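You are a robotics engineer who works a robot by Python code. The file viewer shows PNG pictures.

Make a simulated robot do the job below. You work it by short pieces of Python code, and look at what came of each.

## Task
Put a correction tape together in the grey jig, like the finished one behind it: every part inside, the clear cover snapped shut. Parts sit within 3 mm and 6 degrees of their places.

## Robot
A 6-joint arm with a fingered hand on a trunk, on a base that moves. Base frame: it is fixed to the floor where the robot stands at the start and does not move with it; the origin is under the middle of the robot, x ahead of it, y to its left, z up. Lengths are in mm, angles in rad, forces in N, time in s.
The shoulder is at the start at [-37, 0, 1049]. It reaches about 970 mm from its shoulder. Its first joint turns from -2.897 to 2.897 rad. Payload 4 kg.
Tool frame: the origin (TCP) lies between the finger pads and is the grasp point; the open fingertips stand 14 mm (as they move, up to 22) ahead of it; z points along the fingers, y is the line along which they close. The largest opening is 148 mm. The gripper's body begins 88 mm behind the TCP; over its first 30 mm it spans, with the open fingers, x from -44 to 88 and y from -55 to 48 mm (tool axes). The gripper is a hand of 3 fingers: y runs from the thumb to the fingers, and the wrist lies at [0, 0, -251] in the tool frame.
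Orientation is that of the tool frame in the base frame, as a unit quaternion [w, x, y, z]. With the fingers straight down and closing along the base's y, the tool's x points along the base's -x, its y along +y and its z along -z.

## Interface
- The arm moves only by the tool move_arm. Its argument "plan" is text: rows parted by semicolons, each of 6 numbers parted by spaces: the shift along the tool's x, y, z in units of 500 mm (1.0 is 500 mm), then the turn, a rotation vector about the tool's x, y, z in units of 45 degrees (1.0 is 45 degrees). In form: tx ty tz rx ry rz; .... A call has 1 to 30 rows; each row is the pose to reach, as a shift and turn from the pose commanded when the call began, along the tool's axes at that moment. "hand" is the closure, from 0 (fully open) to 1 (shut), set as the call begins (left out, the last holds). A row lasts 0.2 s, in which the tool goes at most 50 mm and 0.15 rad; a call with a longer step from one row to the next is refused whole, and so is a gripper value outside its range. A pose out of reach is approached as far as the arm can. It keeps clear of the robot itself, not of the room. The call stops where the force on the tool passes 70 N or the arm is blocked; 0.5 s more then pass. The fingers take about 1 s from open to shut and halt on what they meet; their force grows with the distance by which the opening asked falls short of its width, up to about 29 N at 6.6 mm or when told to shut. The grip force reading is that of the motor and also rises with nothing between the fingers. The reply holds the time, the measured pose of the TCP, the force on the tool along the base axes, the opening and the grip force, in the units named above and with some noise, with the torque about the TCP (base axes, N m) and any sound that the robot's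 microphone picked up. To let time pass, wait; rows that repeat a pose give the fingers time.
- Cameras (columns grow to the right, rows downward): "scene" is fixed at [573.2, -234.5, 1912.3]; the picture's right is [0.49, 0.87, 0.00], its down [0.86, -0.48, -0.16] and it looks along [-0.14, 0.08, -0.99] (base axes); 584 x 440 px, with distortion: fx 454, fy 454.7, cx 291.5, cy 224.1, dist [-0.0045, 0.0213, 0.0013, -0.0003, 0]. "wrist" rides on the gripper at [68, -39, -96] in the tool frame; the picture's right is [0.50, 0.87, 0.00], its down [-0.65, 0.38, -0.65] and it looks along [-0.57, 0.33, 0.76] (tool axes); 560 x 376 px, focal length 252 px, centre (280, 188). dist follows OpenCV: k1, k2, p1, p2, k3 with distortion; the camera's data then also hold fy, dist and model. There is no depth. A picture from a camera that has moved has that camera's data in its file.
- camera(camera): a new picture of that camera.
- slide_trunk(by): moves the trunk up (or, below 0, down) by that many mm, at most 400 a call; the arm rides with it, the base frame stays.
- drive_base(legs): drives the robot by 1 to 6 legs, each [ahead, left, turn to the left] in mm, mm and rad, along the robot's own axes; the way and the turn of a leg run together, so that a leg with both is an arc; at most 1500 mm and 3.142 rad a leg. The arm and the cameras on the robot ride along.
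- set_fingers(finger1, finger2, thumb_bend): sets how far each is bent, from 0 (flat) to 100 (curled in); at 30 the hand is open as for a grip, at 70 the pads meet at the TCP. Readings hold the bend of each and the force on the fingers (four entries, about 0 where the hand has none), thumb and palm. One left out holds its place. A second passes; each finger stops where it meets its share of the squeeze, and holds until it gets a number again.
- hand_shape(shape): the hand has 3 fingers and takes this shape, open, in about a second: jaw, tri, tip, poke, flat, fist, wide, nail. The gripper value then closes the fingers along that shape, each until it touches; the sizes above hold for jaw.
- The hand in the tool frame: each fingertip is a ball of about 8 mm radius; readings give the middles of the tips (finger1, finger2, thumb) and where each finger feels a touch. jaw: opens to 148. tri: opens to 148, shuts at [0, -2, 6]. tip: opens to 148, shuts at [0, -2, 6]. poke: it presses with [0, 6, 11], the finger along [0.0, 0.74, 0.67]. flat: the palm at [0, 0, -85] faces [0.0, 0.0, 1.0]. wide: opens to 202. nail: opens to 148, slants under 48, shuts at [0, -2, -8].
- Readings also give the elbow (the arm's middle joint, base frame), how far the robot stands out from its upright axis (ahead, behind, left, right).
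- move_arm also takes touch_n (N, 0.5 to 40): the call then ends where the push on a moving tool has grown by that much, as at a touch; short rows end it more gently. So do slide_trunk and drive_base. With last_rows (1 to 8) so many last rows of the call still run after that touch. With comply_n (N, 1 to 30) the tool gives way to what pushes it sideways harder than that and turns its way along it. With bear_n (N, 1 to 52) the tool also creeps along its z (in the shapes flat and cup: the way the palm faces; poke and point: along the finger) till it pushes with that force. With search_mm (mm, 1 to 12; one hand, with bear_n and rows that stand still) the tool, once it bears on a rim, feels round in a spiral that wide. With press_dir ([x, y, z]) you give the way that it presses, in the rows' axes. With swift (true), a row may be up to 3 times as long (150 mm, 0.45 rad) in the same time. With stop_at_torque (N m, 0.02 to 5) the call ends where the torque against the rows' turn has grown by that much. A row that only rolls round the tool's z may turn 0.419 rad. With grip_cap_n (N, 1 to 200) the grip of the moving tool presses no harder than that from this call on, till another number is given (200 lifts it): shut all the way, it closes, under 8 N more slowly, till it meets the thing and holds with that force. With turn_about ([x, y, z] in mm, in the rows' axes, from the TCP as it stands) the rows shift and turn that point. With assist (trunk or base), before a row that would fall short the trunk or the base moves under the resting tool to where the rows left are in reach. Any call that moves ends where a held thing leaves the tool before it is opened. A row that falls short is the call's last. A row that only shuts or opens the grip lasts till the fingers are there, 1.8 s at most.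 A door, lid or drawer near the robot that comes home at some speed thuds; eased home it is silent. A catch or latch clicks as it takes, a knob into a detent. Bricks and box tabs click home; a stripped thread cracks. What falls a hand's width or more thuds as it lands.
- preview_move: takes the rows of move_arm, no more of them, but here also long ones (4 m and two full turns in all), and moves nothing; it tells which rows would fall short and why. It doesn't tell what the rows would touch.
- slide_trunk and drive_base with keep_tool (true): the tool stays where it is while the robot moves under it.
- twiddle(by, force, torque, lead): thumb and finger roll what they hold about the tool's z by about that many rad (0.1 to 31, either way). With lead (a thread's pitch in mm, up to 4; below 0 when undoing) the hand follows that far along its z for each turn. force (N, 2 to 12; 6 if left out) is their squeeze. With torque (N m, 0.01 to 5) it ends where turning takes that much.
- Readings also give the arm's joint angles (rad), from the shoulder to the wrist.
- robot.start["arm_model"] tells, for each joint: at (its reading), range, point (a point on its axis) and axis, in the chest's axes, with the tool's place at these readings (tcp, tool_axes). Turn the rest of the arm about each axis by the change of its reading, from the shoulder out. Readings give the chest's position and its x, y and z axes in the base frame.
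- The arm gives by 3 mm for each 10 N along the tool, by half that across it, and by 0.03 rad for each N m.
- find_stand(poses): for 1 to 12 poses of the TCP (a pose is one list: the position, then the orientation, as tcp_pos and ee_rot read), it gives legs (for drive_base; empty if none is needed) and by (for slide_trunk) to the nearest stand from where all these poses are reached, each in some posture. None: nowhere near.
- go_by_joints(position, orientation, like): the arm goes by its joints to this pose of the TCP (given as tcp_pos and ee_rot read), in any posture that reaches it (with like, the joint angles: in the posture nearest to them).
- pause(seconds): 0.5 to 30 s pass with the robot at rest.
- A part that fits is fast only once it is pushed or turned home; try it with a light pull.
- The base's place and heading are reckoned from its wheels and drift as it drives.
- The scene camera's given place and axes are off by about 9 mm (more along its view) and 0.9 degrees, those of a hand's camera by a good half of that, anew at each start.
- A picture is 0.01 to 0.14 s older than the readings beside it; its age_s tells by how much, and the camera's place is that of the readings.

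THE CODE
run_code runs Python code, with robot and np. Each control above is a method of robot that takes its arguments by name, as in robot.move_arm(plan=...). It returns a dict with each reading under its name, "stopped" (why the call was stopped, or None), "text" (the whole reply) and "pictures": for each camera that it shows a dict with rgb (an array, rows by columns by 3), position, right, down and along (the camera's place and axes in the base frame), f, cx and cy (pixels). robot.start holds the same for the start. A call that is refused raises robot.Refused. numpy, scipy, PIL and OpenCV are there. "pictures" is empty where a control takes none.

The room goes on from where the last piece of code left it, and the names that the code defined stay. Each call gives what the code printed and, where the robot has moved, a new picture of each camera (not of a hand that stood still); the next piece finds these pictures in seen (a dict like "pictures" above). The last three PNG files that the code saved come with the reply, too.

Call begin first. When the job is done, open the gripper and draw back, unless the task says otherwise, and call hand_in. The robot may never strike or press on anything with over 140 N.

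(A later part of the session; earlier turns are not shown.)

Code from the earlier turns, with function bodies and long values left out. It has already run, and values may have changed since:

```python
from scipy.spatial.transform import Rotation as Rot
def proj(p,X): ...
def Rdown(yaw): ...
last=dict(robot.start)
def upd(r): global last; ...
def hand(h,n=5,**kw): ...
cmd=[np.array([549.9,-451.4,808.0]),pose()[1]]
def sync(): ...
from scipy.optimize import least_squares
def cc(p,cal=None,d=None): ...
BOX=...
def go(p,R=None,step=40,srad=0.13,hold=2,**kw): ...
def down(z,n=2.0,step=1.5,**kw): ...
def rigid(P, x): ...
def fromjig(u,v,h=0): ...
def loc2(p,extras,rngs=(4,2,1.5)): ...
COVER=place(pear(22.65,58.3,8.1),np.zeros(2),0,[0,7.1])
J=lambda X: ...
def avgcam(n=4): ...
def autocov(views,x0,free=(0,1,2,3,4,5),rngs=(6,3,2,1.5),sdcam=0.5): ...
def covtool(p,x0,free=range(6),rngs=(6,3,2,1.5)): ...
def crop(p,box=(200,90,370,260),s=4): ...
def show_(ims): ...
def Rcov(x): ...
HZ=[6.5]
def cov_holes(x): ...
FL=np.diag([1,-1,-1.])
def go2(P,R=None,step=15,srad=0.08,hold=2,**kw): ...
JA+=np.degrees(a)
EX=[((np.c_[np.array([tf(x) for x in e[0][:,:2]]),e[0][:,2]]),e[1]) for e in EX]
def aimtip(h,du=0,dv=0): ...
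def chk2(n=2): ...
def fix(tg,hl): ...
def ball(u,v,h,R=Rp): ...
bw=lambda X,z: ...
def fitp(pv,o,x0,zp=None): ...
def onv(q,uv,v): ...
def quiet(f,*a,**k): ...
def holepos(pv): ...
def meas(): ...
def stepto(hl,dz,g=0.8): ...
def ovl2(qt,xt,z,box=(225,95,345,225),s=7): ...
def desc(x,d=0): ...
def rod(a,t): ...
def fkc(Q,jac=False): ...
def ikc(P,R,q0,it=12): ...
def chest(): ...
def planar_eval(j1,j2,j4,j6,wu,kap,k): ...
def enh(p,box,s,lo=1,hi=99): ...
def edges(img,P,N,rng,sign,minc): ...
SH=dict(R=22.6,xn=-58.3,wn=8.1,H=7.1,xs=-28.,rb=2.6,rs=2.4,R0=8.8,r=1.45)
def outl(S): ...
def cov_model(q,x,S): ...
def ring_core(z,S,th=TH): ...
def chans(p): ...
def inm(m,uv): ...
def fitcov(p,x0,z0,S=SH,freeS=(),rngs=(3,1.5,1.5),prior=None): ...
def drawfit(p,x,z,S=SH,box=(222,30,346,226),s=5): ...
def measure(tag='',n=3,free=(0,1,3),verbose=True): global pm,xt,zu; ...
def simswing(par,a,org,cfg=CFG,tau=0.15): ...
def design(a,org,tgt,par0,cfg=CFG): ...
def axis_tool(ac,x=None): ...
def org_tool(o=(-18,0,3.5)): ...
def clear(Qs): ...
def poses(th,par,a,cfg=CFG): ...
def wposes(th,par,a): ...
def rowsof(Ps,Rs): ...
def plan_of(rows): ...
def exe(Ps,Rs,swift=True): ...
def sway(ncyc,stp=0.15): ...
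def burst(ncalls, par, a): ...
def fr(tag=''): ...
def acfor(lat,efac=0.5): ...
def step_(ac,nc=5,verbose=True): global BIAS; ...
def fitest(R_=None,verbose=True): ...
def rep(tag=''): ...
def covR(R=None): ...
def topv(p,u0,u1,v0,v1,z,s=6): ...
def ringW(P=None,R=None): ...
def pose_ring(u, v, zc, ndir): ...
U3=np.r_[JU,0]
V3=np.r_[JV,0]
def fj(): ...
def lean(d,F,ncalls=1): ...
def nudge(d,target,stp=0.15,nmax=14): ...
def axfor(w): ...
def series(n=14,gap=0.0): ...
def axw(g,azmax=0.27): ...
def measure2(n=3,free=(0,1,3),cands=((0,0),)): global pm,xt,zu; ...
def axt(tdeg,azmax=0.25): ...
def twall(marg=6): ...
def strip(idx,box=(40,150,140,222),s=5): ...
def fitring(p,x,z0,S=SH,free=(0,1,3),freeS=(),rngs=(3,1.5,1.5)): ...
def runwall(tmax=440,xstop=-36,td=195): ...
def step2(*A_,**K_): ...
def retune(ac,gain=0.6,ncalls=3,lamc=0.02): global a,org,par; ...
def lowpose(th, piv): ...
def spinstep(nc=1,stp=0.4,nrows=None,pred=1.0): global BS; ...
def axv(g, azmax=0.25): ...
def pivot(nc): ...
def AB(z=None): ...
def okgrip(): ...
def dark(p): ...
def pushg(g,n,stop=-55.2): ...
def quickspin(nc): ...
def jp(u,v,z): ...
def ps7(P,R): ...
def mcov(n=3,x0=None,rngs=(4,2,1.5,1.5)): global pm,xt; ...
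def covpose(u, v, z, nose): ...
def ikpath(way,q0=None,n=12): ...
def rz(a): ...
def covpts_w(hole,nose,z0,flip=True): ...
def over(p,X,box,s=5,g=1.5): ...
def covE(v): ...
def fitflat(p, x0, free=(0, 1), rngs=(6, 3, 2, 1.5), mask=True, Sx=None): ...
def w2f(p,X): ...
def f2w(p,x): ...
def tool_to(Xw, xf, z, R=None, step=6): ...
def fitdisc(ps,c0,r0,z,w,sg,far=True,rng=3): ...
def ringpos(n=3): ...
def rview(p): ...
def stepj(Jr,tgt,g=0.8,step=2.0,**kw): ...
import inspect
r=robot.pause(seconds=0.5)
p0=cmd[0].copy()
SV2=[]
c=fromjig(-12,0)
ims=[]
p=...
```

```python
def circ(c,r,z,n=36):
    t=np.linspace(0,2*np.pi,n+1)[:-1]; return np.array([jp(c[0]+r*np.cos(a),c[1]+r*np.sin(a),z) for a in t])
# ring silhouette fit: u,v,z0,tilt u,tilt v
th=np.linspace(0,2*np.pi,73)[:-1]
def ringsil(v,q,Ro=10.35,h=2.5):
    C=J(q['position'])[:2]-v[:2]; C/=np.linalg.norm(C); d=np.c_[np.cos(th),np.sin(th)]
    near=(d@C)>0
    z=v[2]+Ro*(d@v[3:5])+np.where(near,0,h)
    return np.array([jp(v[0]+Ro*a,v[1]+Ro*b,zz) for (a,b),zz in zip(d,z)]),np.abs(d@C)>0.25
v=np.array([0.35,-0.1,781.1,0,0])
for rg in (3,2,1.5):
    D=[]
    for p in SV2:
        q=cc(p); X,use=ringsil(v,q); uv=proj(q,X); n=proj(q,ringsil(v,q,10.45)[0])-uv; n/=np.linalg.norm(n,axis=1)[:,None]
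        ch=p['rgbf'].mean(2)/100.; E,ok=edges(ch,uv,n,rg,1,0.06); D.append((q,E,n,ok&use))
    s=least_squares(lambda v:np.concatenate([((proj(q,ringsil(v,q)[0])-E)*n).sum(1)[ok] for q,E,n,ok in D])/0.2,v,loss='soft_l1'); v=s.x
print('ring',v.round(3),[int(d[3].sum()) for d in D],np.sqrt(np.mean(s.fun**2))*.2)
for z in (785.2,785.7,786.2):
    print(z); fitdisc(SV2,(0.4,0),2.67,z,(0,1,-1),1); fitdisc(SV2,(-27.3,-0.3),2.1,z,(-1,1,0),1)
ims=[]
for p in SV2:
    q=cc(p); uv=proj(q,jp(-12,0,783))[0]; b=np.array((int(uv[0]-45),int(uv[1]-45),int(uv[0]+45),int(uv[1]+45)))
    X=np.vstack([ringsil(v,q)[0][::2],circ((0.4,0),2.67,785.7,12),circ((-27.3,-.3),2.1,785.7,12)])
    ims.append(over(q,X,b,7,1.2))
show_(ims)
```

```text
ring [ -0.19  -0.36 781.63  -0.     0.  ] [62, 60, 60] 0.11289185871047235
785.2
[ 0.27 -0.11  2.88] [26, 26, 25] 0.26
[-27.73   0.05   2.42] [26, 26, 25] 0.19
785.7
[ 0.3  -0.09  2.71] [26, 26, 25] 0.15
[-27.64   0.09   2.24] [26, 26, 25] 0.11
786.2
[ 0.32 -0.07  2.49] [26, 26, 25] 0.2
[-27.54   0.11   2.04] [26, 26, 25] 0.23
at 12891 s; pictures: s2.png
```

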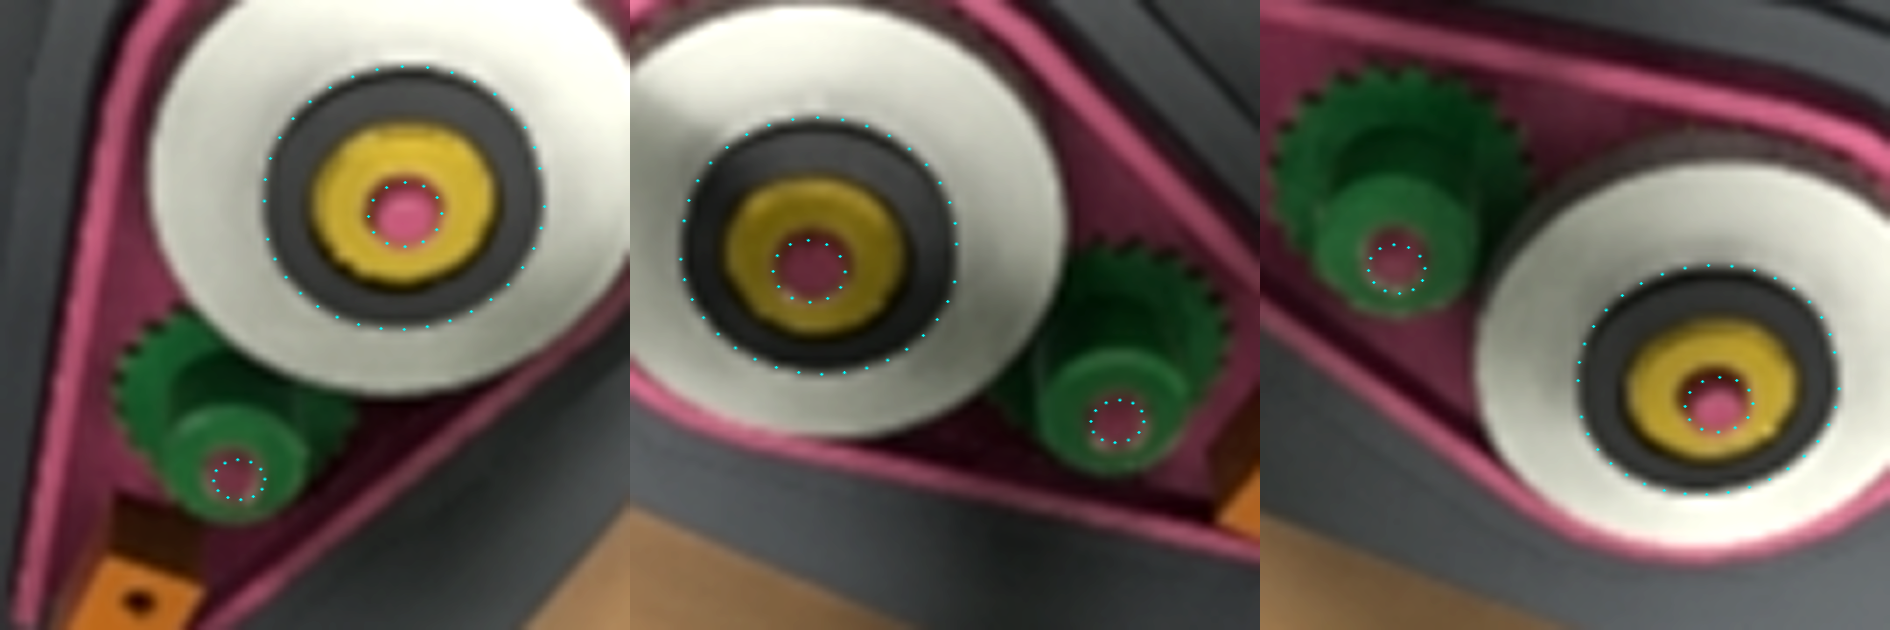

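```python
PINB=np.array([0.3,-0.09]); PINS=np.array([-27.64,0.09])
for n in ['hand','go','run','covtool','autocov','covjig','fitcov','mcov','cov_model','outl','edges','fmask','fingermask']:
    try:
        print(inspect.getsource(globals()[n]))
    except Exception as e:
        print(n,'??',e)
print(SH,HZ,BOX); print([ (j['range']) for j in robot.start['arm_model']['joints']] if 'joints' in robot.start['arm_model'] else robot.start['arm_model'])
```

```text
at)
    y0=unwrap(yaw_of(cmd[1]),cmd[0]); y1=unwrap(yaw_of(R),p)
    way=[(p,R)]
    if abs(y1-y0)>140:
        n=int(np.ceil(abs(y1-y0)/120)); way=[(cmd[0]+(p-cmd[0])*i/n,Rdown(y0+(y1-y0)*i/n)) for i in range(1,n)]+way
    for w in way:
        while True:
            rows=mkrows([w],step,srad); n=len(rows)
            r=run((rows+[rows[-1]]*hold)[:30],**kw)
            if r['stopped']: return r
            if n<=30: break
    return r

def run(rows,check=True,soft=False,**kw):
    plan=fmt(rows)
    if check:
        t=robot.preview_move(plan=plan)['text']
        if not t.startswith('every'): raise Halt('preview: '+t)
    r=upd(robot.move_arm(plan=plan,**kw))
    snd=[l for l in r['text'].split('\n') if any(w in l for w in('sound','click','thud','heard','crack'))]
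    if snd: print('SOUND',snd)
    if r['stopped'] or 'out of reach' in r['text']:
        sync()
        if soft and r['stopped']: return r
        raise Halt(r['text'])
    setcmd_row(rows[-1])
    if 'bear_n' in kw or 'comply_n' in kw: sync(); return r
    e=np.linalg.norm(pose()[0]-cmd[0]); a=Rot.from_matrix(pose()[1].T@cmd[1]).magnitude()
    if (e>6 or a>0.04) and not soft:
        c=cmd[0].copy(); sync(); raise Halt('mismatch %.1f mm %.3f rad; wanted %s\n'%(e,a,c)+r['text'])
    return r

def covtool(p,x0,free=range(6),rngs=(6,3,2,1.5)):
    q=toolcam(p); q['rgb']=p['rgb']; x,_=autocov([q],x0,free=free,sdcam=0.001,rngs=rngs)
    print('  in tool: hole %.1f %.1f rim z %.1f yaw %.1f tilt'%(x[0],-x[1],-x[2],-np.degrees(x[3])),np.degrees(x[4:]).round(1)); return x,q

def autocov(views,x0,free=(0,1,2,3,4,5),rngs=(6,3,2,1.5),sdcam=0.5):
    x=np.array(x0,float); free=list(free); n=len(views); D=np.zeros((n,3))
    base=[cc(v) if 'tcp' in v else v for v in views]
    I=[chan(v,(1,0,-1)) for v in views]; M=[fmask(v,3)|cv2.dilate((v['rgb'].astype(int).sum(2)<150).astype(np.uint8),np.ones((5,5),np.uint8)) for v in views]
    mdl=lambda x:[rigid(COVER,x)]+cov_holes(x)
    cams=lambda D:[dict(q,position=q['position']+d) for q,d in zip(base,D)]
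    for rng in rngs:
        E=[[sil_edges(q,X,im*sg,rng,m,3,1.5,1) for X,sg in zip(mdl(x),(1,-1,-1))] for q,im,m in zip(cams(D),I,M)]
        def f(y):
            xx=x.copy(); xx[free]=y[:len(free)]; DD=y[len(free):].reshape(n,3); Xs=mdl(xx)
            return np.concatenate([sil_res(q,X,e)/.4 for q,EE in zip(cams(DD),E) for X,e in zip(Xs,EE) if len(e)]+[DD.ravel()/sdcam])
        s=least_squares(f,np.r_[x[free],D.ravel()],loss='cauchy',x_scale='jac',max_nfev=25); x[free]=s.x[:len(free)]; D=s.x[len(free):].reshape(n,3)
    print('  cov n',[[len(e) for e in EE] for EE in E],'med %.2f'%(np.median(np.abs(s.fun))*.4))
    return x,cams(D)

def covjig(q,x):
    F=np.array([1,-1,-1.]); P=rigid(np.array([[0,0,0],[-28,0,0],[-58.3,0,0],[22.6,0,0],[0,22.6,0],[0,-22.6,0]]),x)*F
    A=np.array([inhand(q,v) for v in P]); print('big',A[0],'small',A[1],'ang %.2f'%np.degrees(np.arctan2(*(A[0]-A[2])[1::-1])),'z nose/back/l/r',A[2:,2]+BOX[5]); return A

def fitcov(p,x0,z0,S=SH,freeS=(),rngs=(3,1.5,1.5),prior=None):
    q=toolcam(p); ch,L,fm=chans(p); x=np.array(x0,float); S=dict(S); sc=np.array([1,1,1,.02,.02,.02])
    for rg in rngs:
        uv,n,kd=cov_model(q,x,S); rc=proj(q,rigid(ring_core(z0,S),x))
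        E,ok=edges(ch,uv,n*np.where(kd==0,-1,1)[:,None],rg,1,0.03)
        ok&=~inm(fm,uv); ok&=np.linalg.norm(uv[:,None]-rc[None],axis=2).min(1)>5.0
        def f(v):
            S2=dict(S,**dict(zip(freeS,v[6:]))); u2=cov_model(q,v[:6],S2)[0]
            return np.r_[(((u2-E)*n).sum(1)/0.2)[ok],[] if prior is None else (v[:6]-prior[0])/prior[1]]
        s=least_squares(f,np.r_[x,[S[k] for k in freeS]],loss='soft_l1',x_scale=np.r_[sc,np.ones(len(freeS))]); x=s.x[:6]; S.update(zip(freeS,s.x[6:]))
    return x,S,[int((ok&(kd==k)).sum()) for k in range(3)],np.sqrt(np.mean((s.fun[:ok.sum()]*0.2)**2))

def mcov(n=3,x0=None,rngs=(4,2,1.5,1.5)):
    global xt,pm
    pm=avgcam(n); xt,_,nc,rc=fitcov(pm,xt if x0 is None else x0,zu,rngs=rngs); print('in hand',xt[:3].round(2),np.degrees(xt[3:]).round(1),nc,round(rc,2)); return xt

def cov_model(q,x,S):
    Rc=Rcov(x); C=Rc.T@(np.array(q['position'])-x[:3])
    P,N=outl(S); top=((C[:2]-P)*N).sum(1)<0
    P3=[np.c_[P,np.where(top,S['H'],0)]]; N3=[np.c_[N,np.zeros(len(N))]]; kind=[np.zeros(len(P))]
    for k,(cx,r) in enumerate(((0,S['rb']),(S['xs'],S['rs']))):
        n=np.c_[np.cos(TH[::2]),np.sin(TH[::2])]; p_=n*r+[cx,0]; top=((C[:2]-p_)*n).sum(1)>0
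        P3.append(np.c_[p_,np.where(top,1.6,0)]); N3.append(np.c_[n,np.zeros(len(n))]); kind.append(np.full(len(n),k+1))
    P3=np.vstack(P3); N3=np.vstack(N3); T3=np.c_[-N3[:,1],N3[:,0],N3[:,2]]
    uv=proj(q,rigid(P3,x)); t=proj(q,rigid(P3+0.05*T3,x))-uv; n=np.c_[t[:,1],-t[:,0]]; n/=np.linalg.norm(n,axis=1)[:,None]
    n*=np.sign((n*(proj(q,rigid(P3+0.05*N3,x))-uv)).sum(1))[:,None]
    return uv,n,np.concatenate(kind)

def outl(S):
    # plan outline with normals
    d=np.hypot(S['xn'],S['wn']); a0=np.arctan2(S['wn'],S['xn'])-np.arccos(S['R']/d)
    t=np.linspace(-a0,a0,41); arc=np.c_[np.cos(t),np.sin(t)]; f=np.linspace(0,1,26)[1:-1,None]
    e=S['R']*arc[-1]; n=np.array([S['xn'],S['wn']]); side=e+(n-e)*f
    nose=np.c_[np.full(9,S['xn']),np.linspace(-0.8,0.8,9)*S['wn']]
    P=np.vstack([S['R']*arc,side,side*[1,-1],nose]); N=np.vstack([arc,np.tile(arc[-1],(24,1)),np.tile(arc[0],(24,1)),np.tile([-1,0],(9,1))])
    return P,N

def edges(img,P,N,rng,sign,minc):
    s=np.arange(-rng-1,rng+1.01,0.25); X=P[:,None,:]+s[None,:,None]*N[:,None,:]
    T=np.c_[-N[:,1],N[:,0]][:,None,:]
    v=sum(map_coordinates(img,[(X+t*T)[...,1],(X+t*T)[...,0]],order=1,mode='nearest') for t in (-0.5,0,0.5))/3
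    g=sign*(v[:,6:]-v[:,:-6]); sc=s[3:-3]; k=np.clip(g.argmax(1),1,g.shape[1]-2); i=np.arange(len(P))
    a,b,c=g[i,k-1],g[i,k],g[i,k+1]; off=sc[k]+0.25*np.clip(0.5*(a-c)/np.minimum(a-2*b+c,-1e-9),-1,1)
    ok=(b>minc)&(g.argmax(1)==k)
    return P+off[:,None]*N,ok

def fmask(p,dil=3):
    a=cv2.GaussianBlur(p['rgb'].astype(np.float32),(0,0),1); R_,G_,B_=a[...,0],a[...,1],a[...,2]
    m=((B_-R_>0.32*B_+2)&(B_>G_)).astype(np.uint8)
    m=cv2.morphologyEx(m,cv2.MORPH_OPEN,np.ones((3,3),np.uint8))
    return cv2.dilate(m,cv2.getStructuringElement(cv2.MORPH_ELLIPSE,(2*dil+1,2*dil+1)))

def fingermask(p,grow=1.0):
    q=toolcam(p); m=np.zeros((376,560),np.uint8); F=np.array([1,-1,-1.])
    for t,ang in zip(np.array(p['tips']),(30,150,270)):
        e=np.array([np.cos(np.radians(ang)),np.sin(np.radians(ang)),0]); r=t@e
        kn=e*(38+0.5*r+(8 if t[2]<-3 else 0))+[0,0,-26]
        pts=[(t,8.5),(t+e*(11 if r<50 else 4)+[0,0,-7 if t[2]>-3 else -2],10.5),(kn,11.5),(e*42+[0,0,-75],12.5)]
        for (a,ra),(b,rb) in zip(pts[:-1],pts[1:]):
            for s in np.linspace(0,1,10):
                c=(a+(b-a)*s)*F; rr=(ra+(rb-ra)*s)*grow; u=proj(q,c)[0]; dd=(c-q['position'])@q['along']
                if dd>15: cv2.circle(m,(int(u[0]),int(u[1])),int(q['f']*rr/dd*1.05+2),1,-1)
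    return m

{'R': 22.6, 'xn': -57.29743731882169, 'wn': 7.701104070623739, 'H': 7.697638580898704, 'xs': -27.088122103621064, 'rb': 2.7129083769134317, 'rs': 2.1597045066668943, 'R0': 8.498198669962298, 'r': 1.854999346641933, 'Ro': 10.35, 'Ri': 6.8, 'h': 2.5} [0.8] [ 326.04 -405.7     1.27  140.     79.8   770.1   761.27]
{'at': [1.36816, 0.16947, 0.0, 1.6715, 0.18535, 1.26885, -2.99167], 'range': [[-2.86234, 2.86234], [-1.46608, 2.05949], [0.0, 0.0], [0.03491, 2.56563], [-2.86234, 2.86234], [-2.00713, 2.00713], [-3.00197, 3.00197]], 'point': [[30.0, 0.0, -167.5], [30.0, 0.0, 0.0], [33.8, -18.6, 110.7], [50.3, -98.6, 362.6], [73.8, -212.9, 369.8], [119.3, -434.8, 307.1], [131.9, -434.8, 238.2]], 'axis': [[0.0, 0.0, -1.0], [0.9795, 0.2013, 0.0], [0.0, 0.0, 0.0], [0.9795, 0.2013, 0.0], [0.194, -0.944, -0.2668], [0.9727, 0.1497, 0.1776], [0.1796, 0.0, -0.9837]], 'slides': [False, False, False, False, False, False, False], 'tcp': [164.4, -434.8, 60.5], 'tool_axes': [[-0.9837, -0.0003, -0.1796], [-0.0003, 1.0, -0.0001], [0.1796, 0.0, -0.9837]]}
at 12891 s; pictures: none, as the robot has not moved
```

```python
print(COVER.shape,COVER.min(0),COVER.max(0))
upd(robot.pause(seconds=0.5)); sync()
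c0=cmd[0].copy(); go([c0[0],c0[1],840],70)
c=fromjig(-204,85)
go([c[0],c[1],840],45)
CV=[]; ims=[]
for y in (45,-15,-75):
    go([c[0],c[1],800],y); p=avgcam(4); CV.append(p); print(last['joint angles'])
    ims.append(topv(cc(p),-245,-165,40,145,767.4,6))
show_(ims)
```

```text
(100, 3) [-58.3  -22.65   0.  ] [22.63 22.65  7.1 ]
[0.951, 0.04, 0.0, 2.208, 0.269, 0.777, -2.208]
[0.951, 0.04, 0.0, 2.211, 0.269, 0.771, -1.169]
[0.951, 0.044, 0.0, 2.21, 0.269, 0.775, -0.117]
at 12901 s; pictures: scene, wrist, s3.png
```

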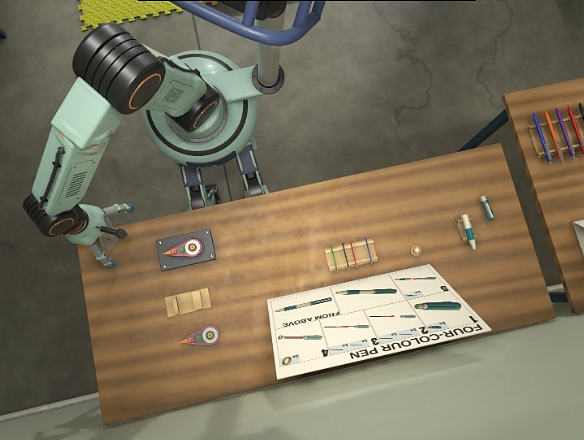

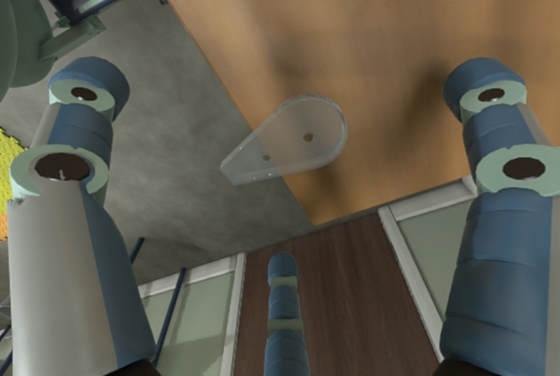

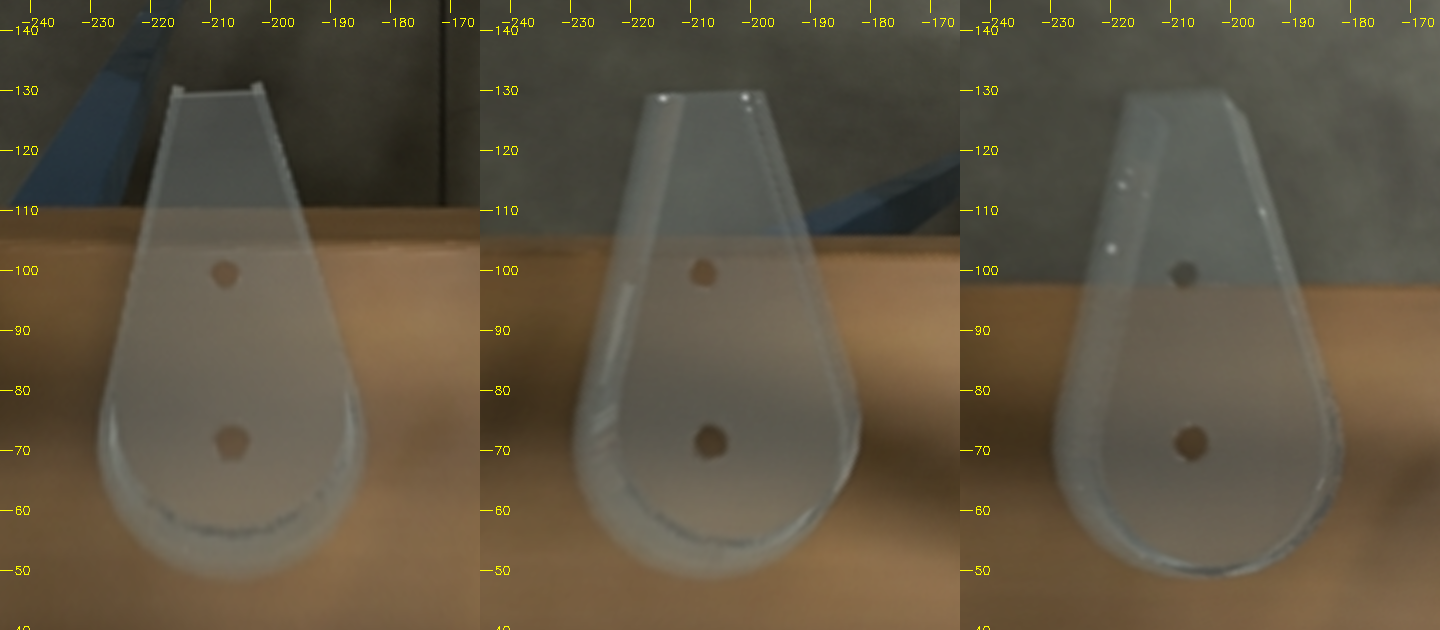

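```python
circj=circ
def circ(r,n=36):
    t=np.linspace(0,2*np.pi,n+1)[:-1]; return r*np.c_[np.cos(t),np.sin(t)]
HZ[0]=6.5
x0=np.r_[jp(-206.6,71.3,760.3),np.radians(JA-90+2.4),0,0]
xcv,qs=autocov(CV,x0,free=(0,1,2,3),rngs=(3,2,1.5))
print(J(xcv[:3]),np.degrees(xcv[3]),np.degrees(xcv[3])-JA)
ims=[]
for q in qs:
    uv=proj(q,rigid(np.array([[-17,0,3.]]),xcv))[0]; b=np.array((int(uv[0]-75),int(uv[1]-75),int(uv[0]+75),int(uv[1]+75)))
    ims.append(over(q,np.vstack([rigid(COVER,xcv)]+[h[::2] for h in cov_holes(xcv)]),b,4,1.6))
show_(ims)
```

```text
cov n [[148, 17, 16], [141, 16, 15], [139, 19, 0]] med 0.18
[-206.2   71.2  761. ] -14.774160780396645 -87.59070184402272
at 12901 s; pictures: s4.png
```

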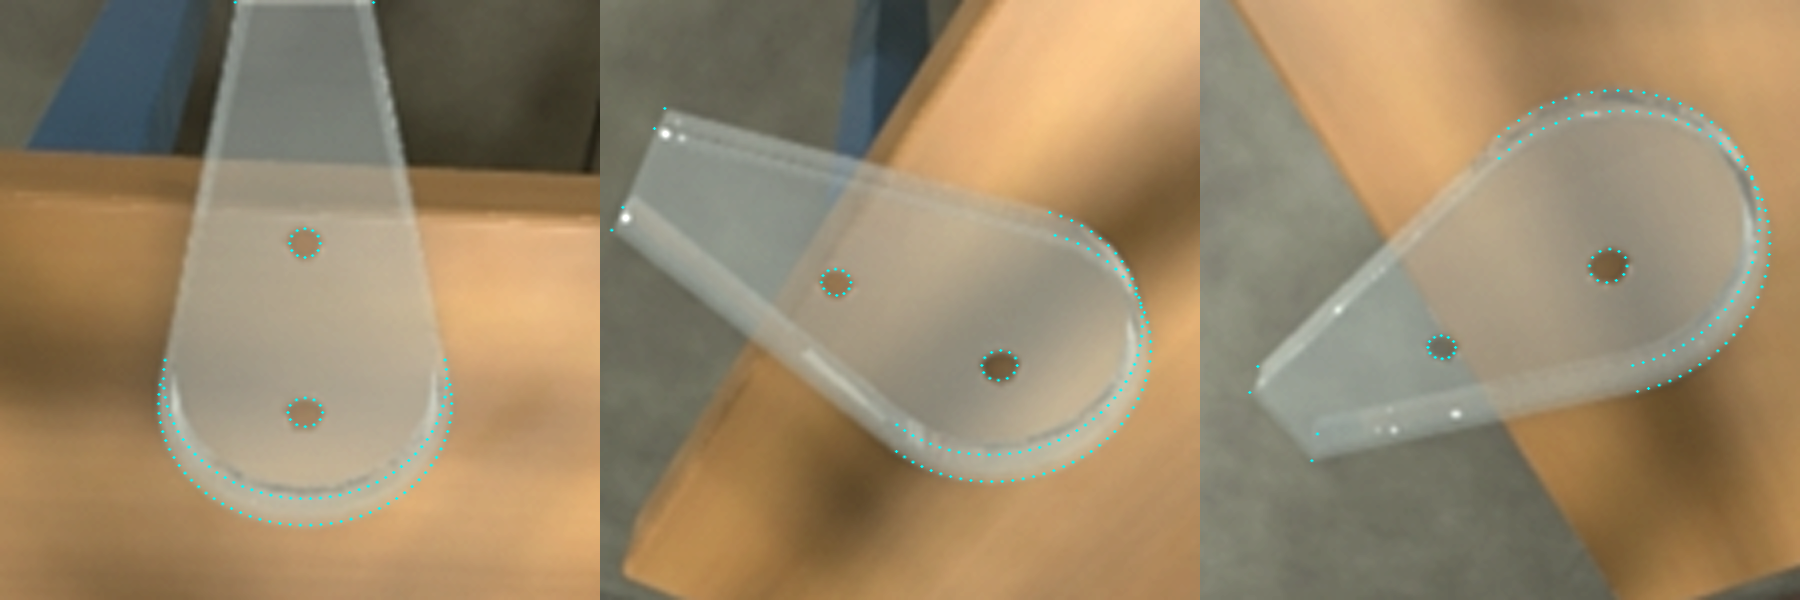

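```python
for yw in (128,132.5,136,138):
    try: print(yw, ikpath.__name__ if False else '', robot.find_stand(poses=[list(jp(0,0,785))+list(np.roll(Rot.from_matrix(Rdown(yw)).as_quat(),1))])['text'][:150])
    except Exception as e: print(yw,e)
ax=np.degrees(xcv[3]); R=Rdown(ax+60); P=xcv[:3]-R@np.array([0.8,0.45,0])
go([P[0],P[1],800],R); hand(0.655,6); go([P[0],P[1],775],R,step=8)
p=avgcam(3); print(last['shape'],last['fingertips'],last['tcp_pos'],last['gripper_width'])
xf=np.r_[w2f(p,xcv[:3]),0,0,0]
Rf=FL@cc(p)['Rt'].T@Rcov(xcv); xf[3]=np.arctan2(Rf[1,0],Rf[0,0]); print(xf)
xt,q=covtool(p,xf,free=(0,1,3),rngs=(3,2,1.5))
show_([over(q,np.vstack([rigid(COVER,xt)]+[h[::2] for h in cov_holes(xt)]),np.array((160,20,400,260)),4,1.5)])
```

```text
128  legs: []
by: 0.0
132.5  legs: []
by: 0.0
136  legs: []
by: 0.0
138  legs: []
by: 0.0
nail [[28.9, 16.1, -5.8], [-29.3, 15.8, -5.2], [0.0, -34.0, -7.1]] [203.4, -564.1, 776.6] 50.5
[  0.7   -1.08 -15.3   -2.61   0.     0.  ]
  cov n [[148, 21, 20]] med 0.33
  in tool: hole 0.7 0.4 rim z 15.3 yaw 149.4 tilt [0. 0.]
at 12910 s; pictures: scene, wrist, s5.png
```

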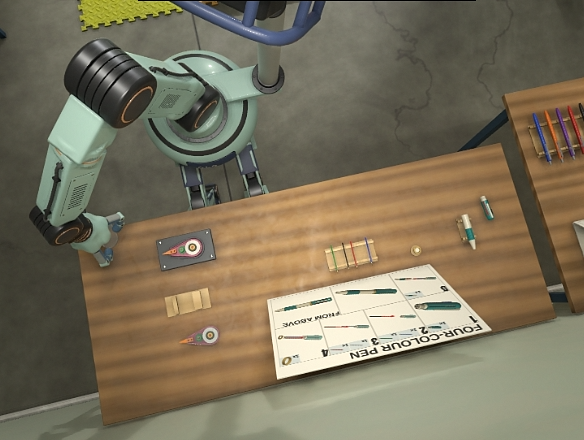

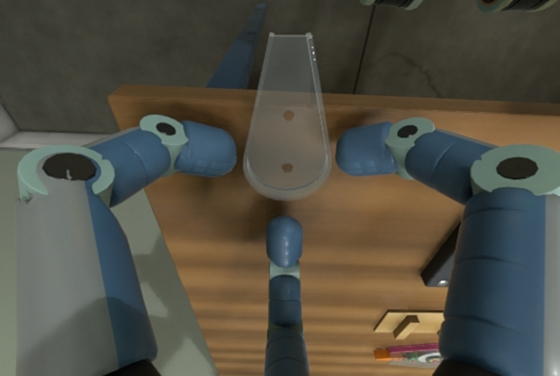

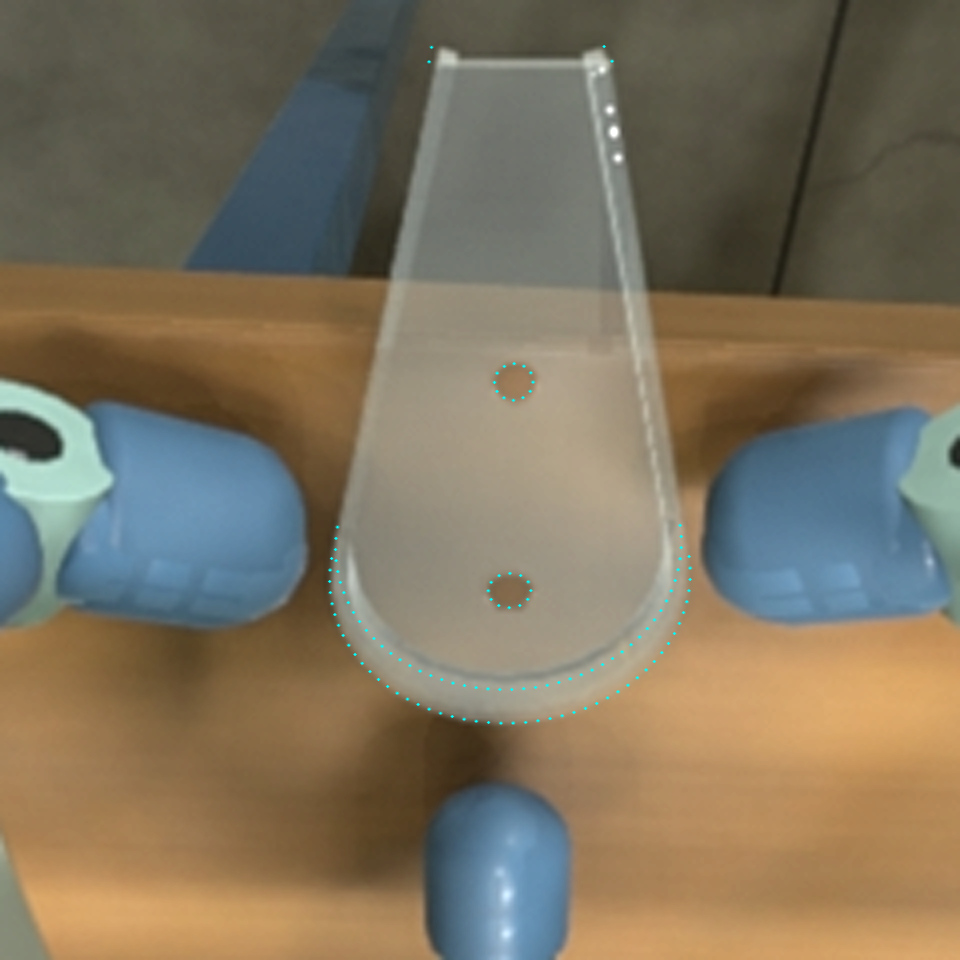

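```python
go([P[0],P[1],770],R,step=4)
down(757,2.5,0.6)
p=avgcam(2); xf=xt.copy(); xf[2]=w2f(p,xcv[:3])[2]; xt,q=covtool(p,xf,free=(0,1,3),rngs=(3,2,1.5)); print(last['fingertips'],last['finger forces'])
r=hand(1.0,10,grip_cap_n=3,bear_n=3); sync(); print(r['fingertips'],r['finger forces'],r['tcp_pos'],r['touch'])
p0=cmd[0].copy()
go2(p0+[0,0,6],step=1,hold=3); print(last['fingertips'],last['finger forces'],last['tcp_pos'],last['stopped'])
p=avgcam(3); xt,q=covtool(p,xt,rngs=(4,3,2,1.5))
show_([over(q,np.vstack([rigid(COVER,xt)]+[h[::2] for h in cov_holes(xt)]),np.array((160,0,400,240)),4,1.5)])
```

```text
down: [203.4, -563.7, 762.3] [-0.5, 0.0, 0.4] stopped in row 17: the force on the tool changed by as much as was asked; the commanded pose now lies on the row's line, as far along as the tool got
  cov n [[99, 22, 22]] med 0.26
  in tool: hole 1.1 -0.3 rim z 1.3 yaw 149.7 tilt [0. 0.]
[[28.9, 16.1, -5.8], [-29.3, 15.8, -5.2], [0.0, -34.0, -7.1]] [0.3, 0.2, 0.0, 0.0, 0.1, 0.0]
[[25.1, 13.9, -8.8], [-24.0, 14.5, -8.7], [-0.4, -31.2, -7.8]] [2.7, 2.1, 0.0, 0.1, 2.6, 0.1] [203.1, -562.6, 760.6] [[21.1, 10.0, -7.5], [-19.3, 9.8, -7.7], [1.7, -25.9, -6.1]]
[[25.1, 13.9, -8.8], [-25.2, 12.1, -9.6], [0.0, -30.4, -6.7]] [1.8, 1.6, 0.1, 0.0, 2.0, 0.0] [203.7, -563.6, 765.1] None
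  cov n [[106, 22, 22]] med 0.13
  in tool: hole -0.9 -1.4 rim z 1.7 yaw 150.7 tilt [-0.1  1.9]
at 12922 s; pictures: scene, wrist, s6.png
```

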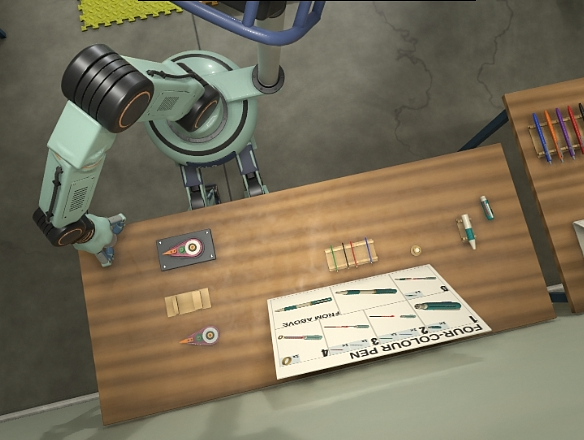

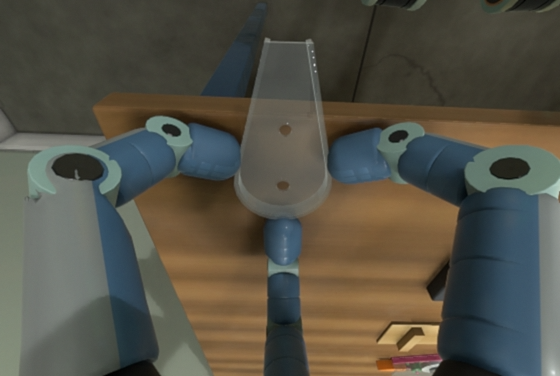

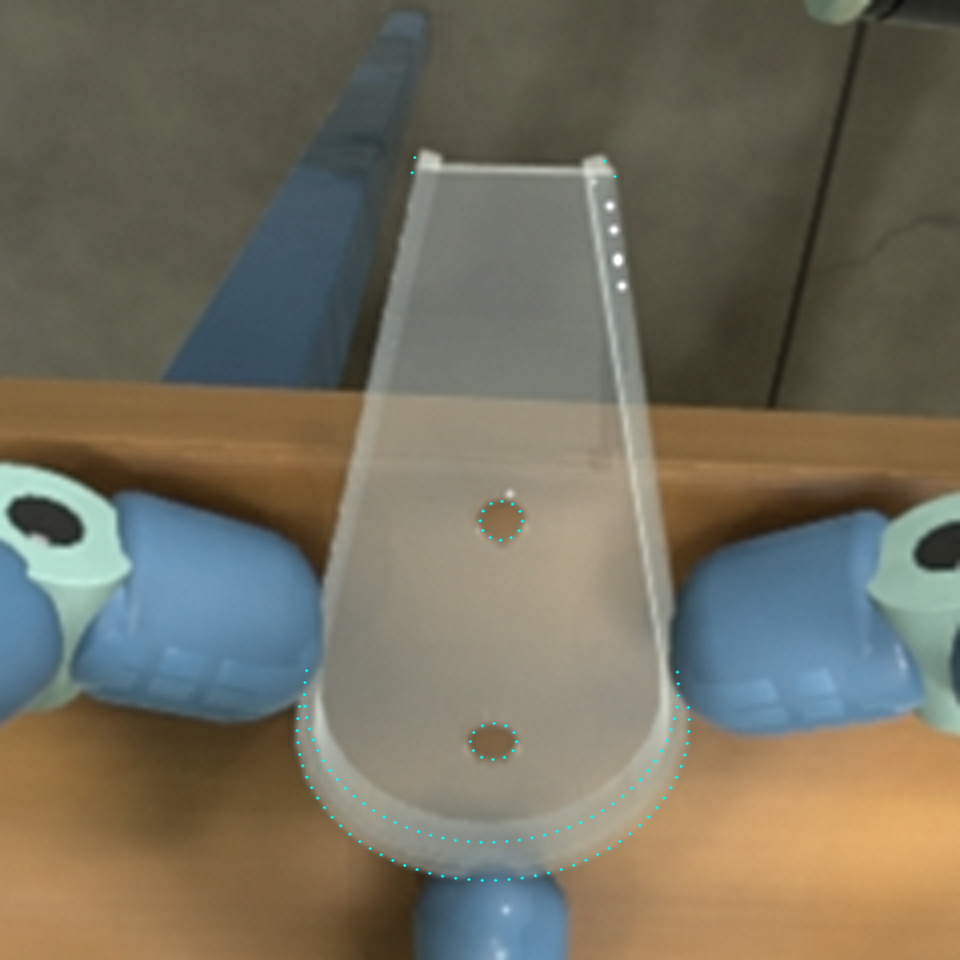

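```python
p0=cmd[0].copy()
go2(p0+[0,0,3]-50*V3+30*U3,step=5,hold=3)
for k in range(3):
    upd(robot.pause(seconds=3)); p=avgcam(3); xt,q=covtool(p,xt,rngs=(3,2,1.5)); print(last['fingertips'],last['finger forces'])
# turn to final yaw, low over the table
sync(); p0=cmd[0].copy(); print(J(p0))
go2(jp(-150,10,p0[2]),Rdown(90),step=6,srad=0.06,hold=3)
p=avgcam(3); xt,q=covtool(p,xt,rngs=(3,2,1.5)); print(last['fingertips'],last['finger forces'],last['joint angles'])
show_([over(q,np.vstack([rigid(COVER,xt)]+[h[::2] for h in cov_holes(xt)]),np.array((160,0,400,240)),4,1.5)])
```

```text
cov n [[198, 22, 22]] med 0.19
  in tool: hole -1.0 -1.3 rim z 2.2 yaw 150.0 tilt [1.2 4.4]
[[27.0, 14.3, -7.9], [-25.0, 12.9, -8.6], [-0.1, -31.4, -7.7]] [1.5, 1.4, 0.0, 0.0, 2.2, 0.1]
  cov n [[185, 22, 12]] med 0.20
  in tool: hole -1.1 -1.7 rim z 3.8 yaw 150.3 tilt [6.7 4.3]
[[24.5, 13.1, -7.8], [-24.1, 13.0, -7.9], [-0.1, -31.4, -7.7]] [2.6, 1.0, 0.0, 0.1, 2.2, 0.0]
  cov n [[166, 21, 21]] med 0.20
  in tool: hole -0.8 -2.6 rim z 5.0 yaw 151.4 tilt [5.2 0.5]
[[24.8, 13.2, -8.9], [-24.3, 11.8, -9.4], [-0.4, -32.0, -7.0]] [2.1, 1.0, 0.1, 0.0, 2.0, 0.0]
[-177.2   21.2  768.4]
  cov n [[149, 21, 17]] med 0.14
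  in tool: hole -1.2 -2.1 rim z 4.9 yaw 151.0 tilt [7.2 1. ]
[[24.4, 13.0, -9.2], [-22.5, 13.2, -8.5], [-0.4, -31.3, -7.8]] [2.6, 1.0, 0.0, 0.0, 2.3, 0.0] [0.686, 0.106, 0.0, 2.182, 0.237, 0.688, -2.719]
at 12939 s; pictures: scene, wrist, s0.png
```

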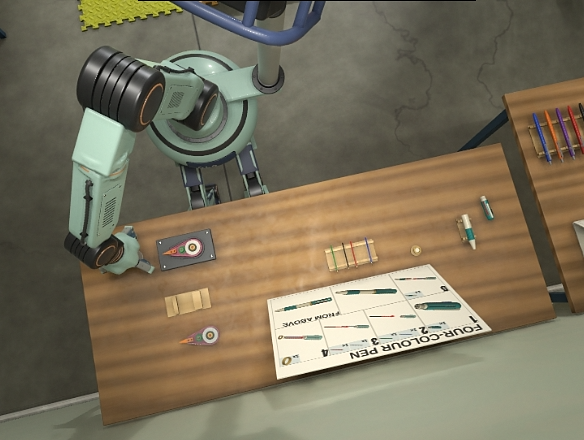

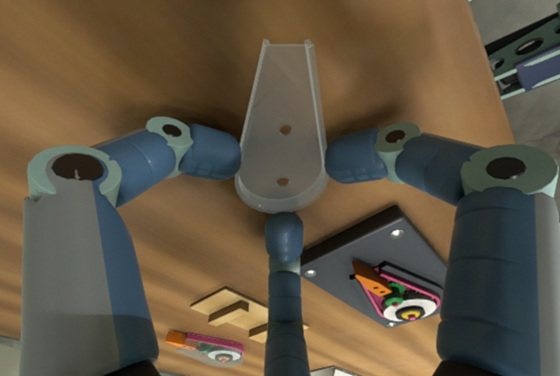

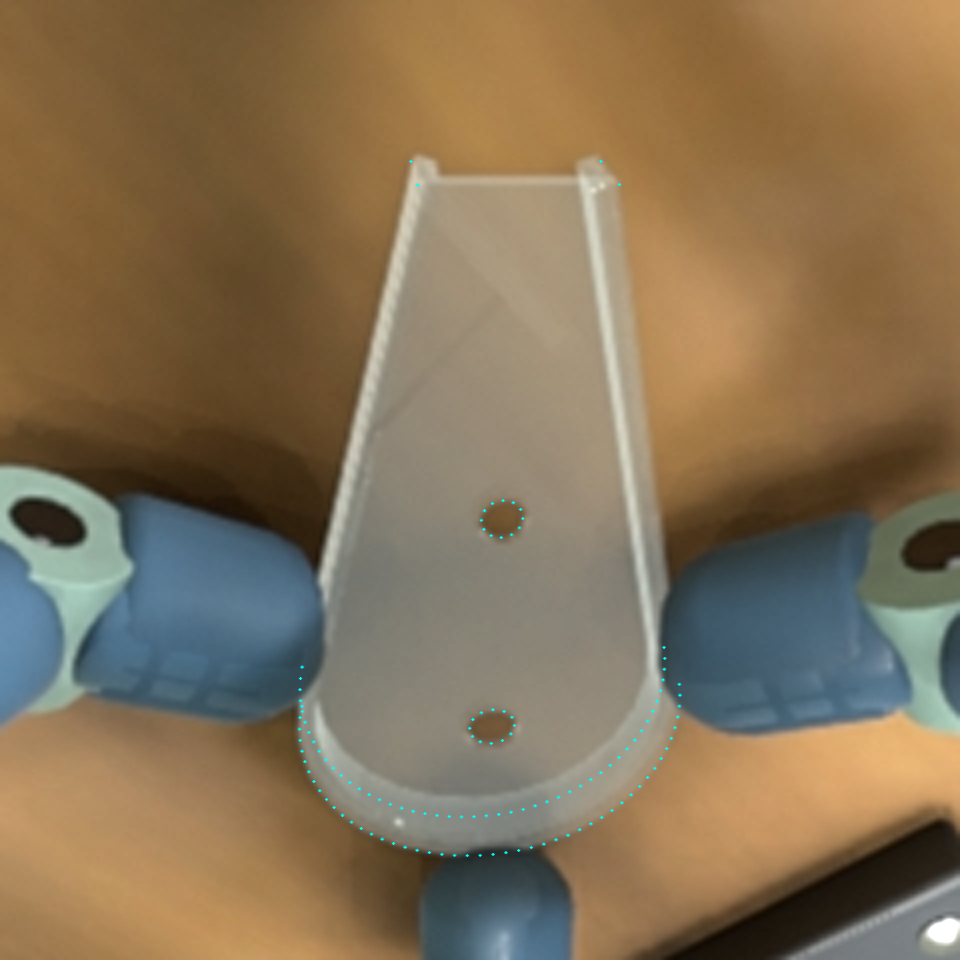

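```python
sync(); print(cmd[0])
down(764.0,1.5,0.6)
hand(0.62,6); print(last['fingertips'],last['finger forces'],last['mean force'])
sync(); p0=cmd[0].copy(); go2(p0+[0,0,15],step=3,hold=2)
hand(0.0,5)
go([p0[0],p0[1],805],90); p=avgcam(3); im1=topv(cc(p),-215,-105,-35,75,767.4,5)
c=fromjig(-35,-133); go([c[0],c[1],830],60)
ST=[]; ims=[im1]
for y in (60,-107):
    go([c[0],c[1],810],y); p=avgcam(3); ST.append(p); ims.append(topv(cc(p),-100,30,-188,-78,771,5))
show_(ims)
```

```text
[ 278.7 -526.6  767.6]
down: [279.0, -527.9, 767.1] [0.0, 0.5, 1.0] stopped in row 6: the force on the tool changed by as much as was asked; the commanded pose now lies on the row's line, as far along as the tool got
[[31.0, 17.9, -4.3], [-30.7, 18.1, -4.1], [-0.3, -34.5, -3.5]] [0.0, 0.1, 0.0, 0.0, 0.0, 0.1] [-0.12, 0.05, -0.01]
at 12957 s; pictures: scene, wrist, s1.png
```

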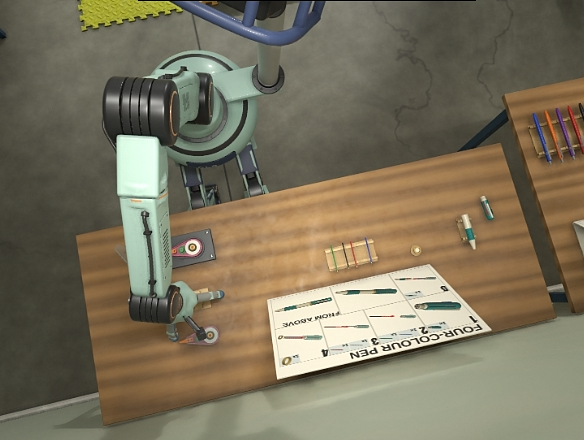

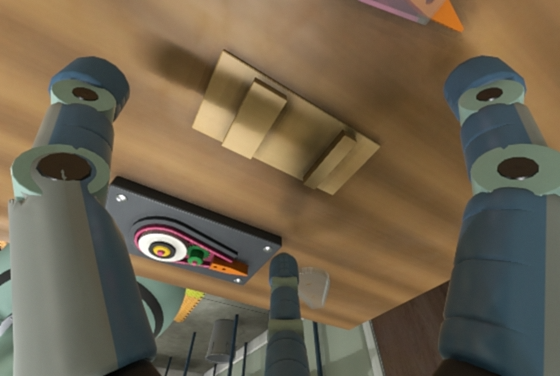

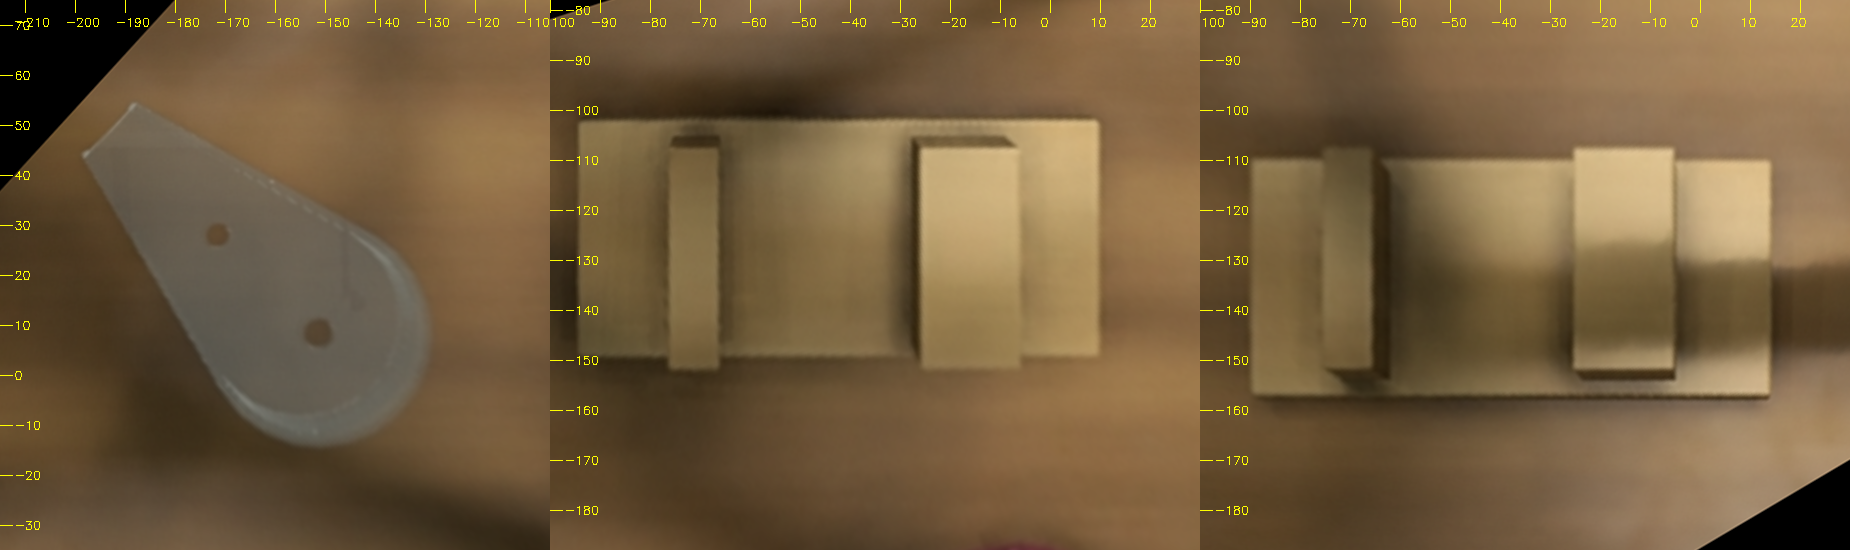

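```python
for z in (772,774,776):
    show_([np.clip(topv(cc(p),-65,40,-40,40,z,6)*1.8,0,255).astype(np.uint8) for p in SV2])
```

```text
at 12957 s; pictures: s2.png, s3.png, s4.png
```

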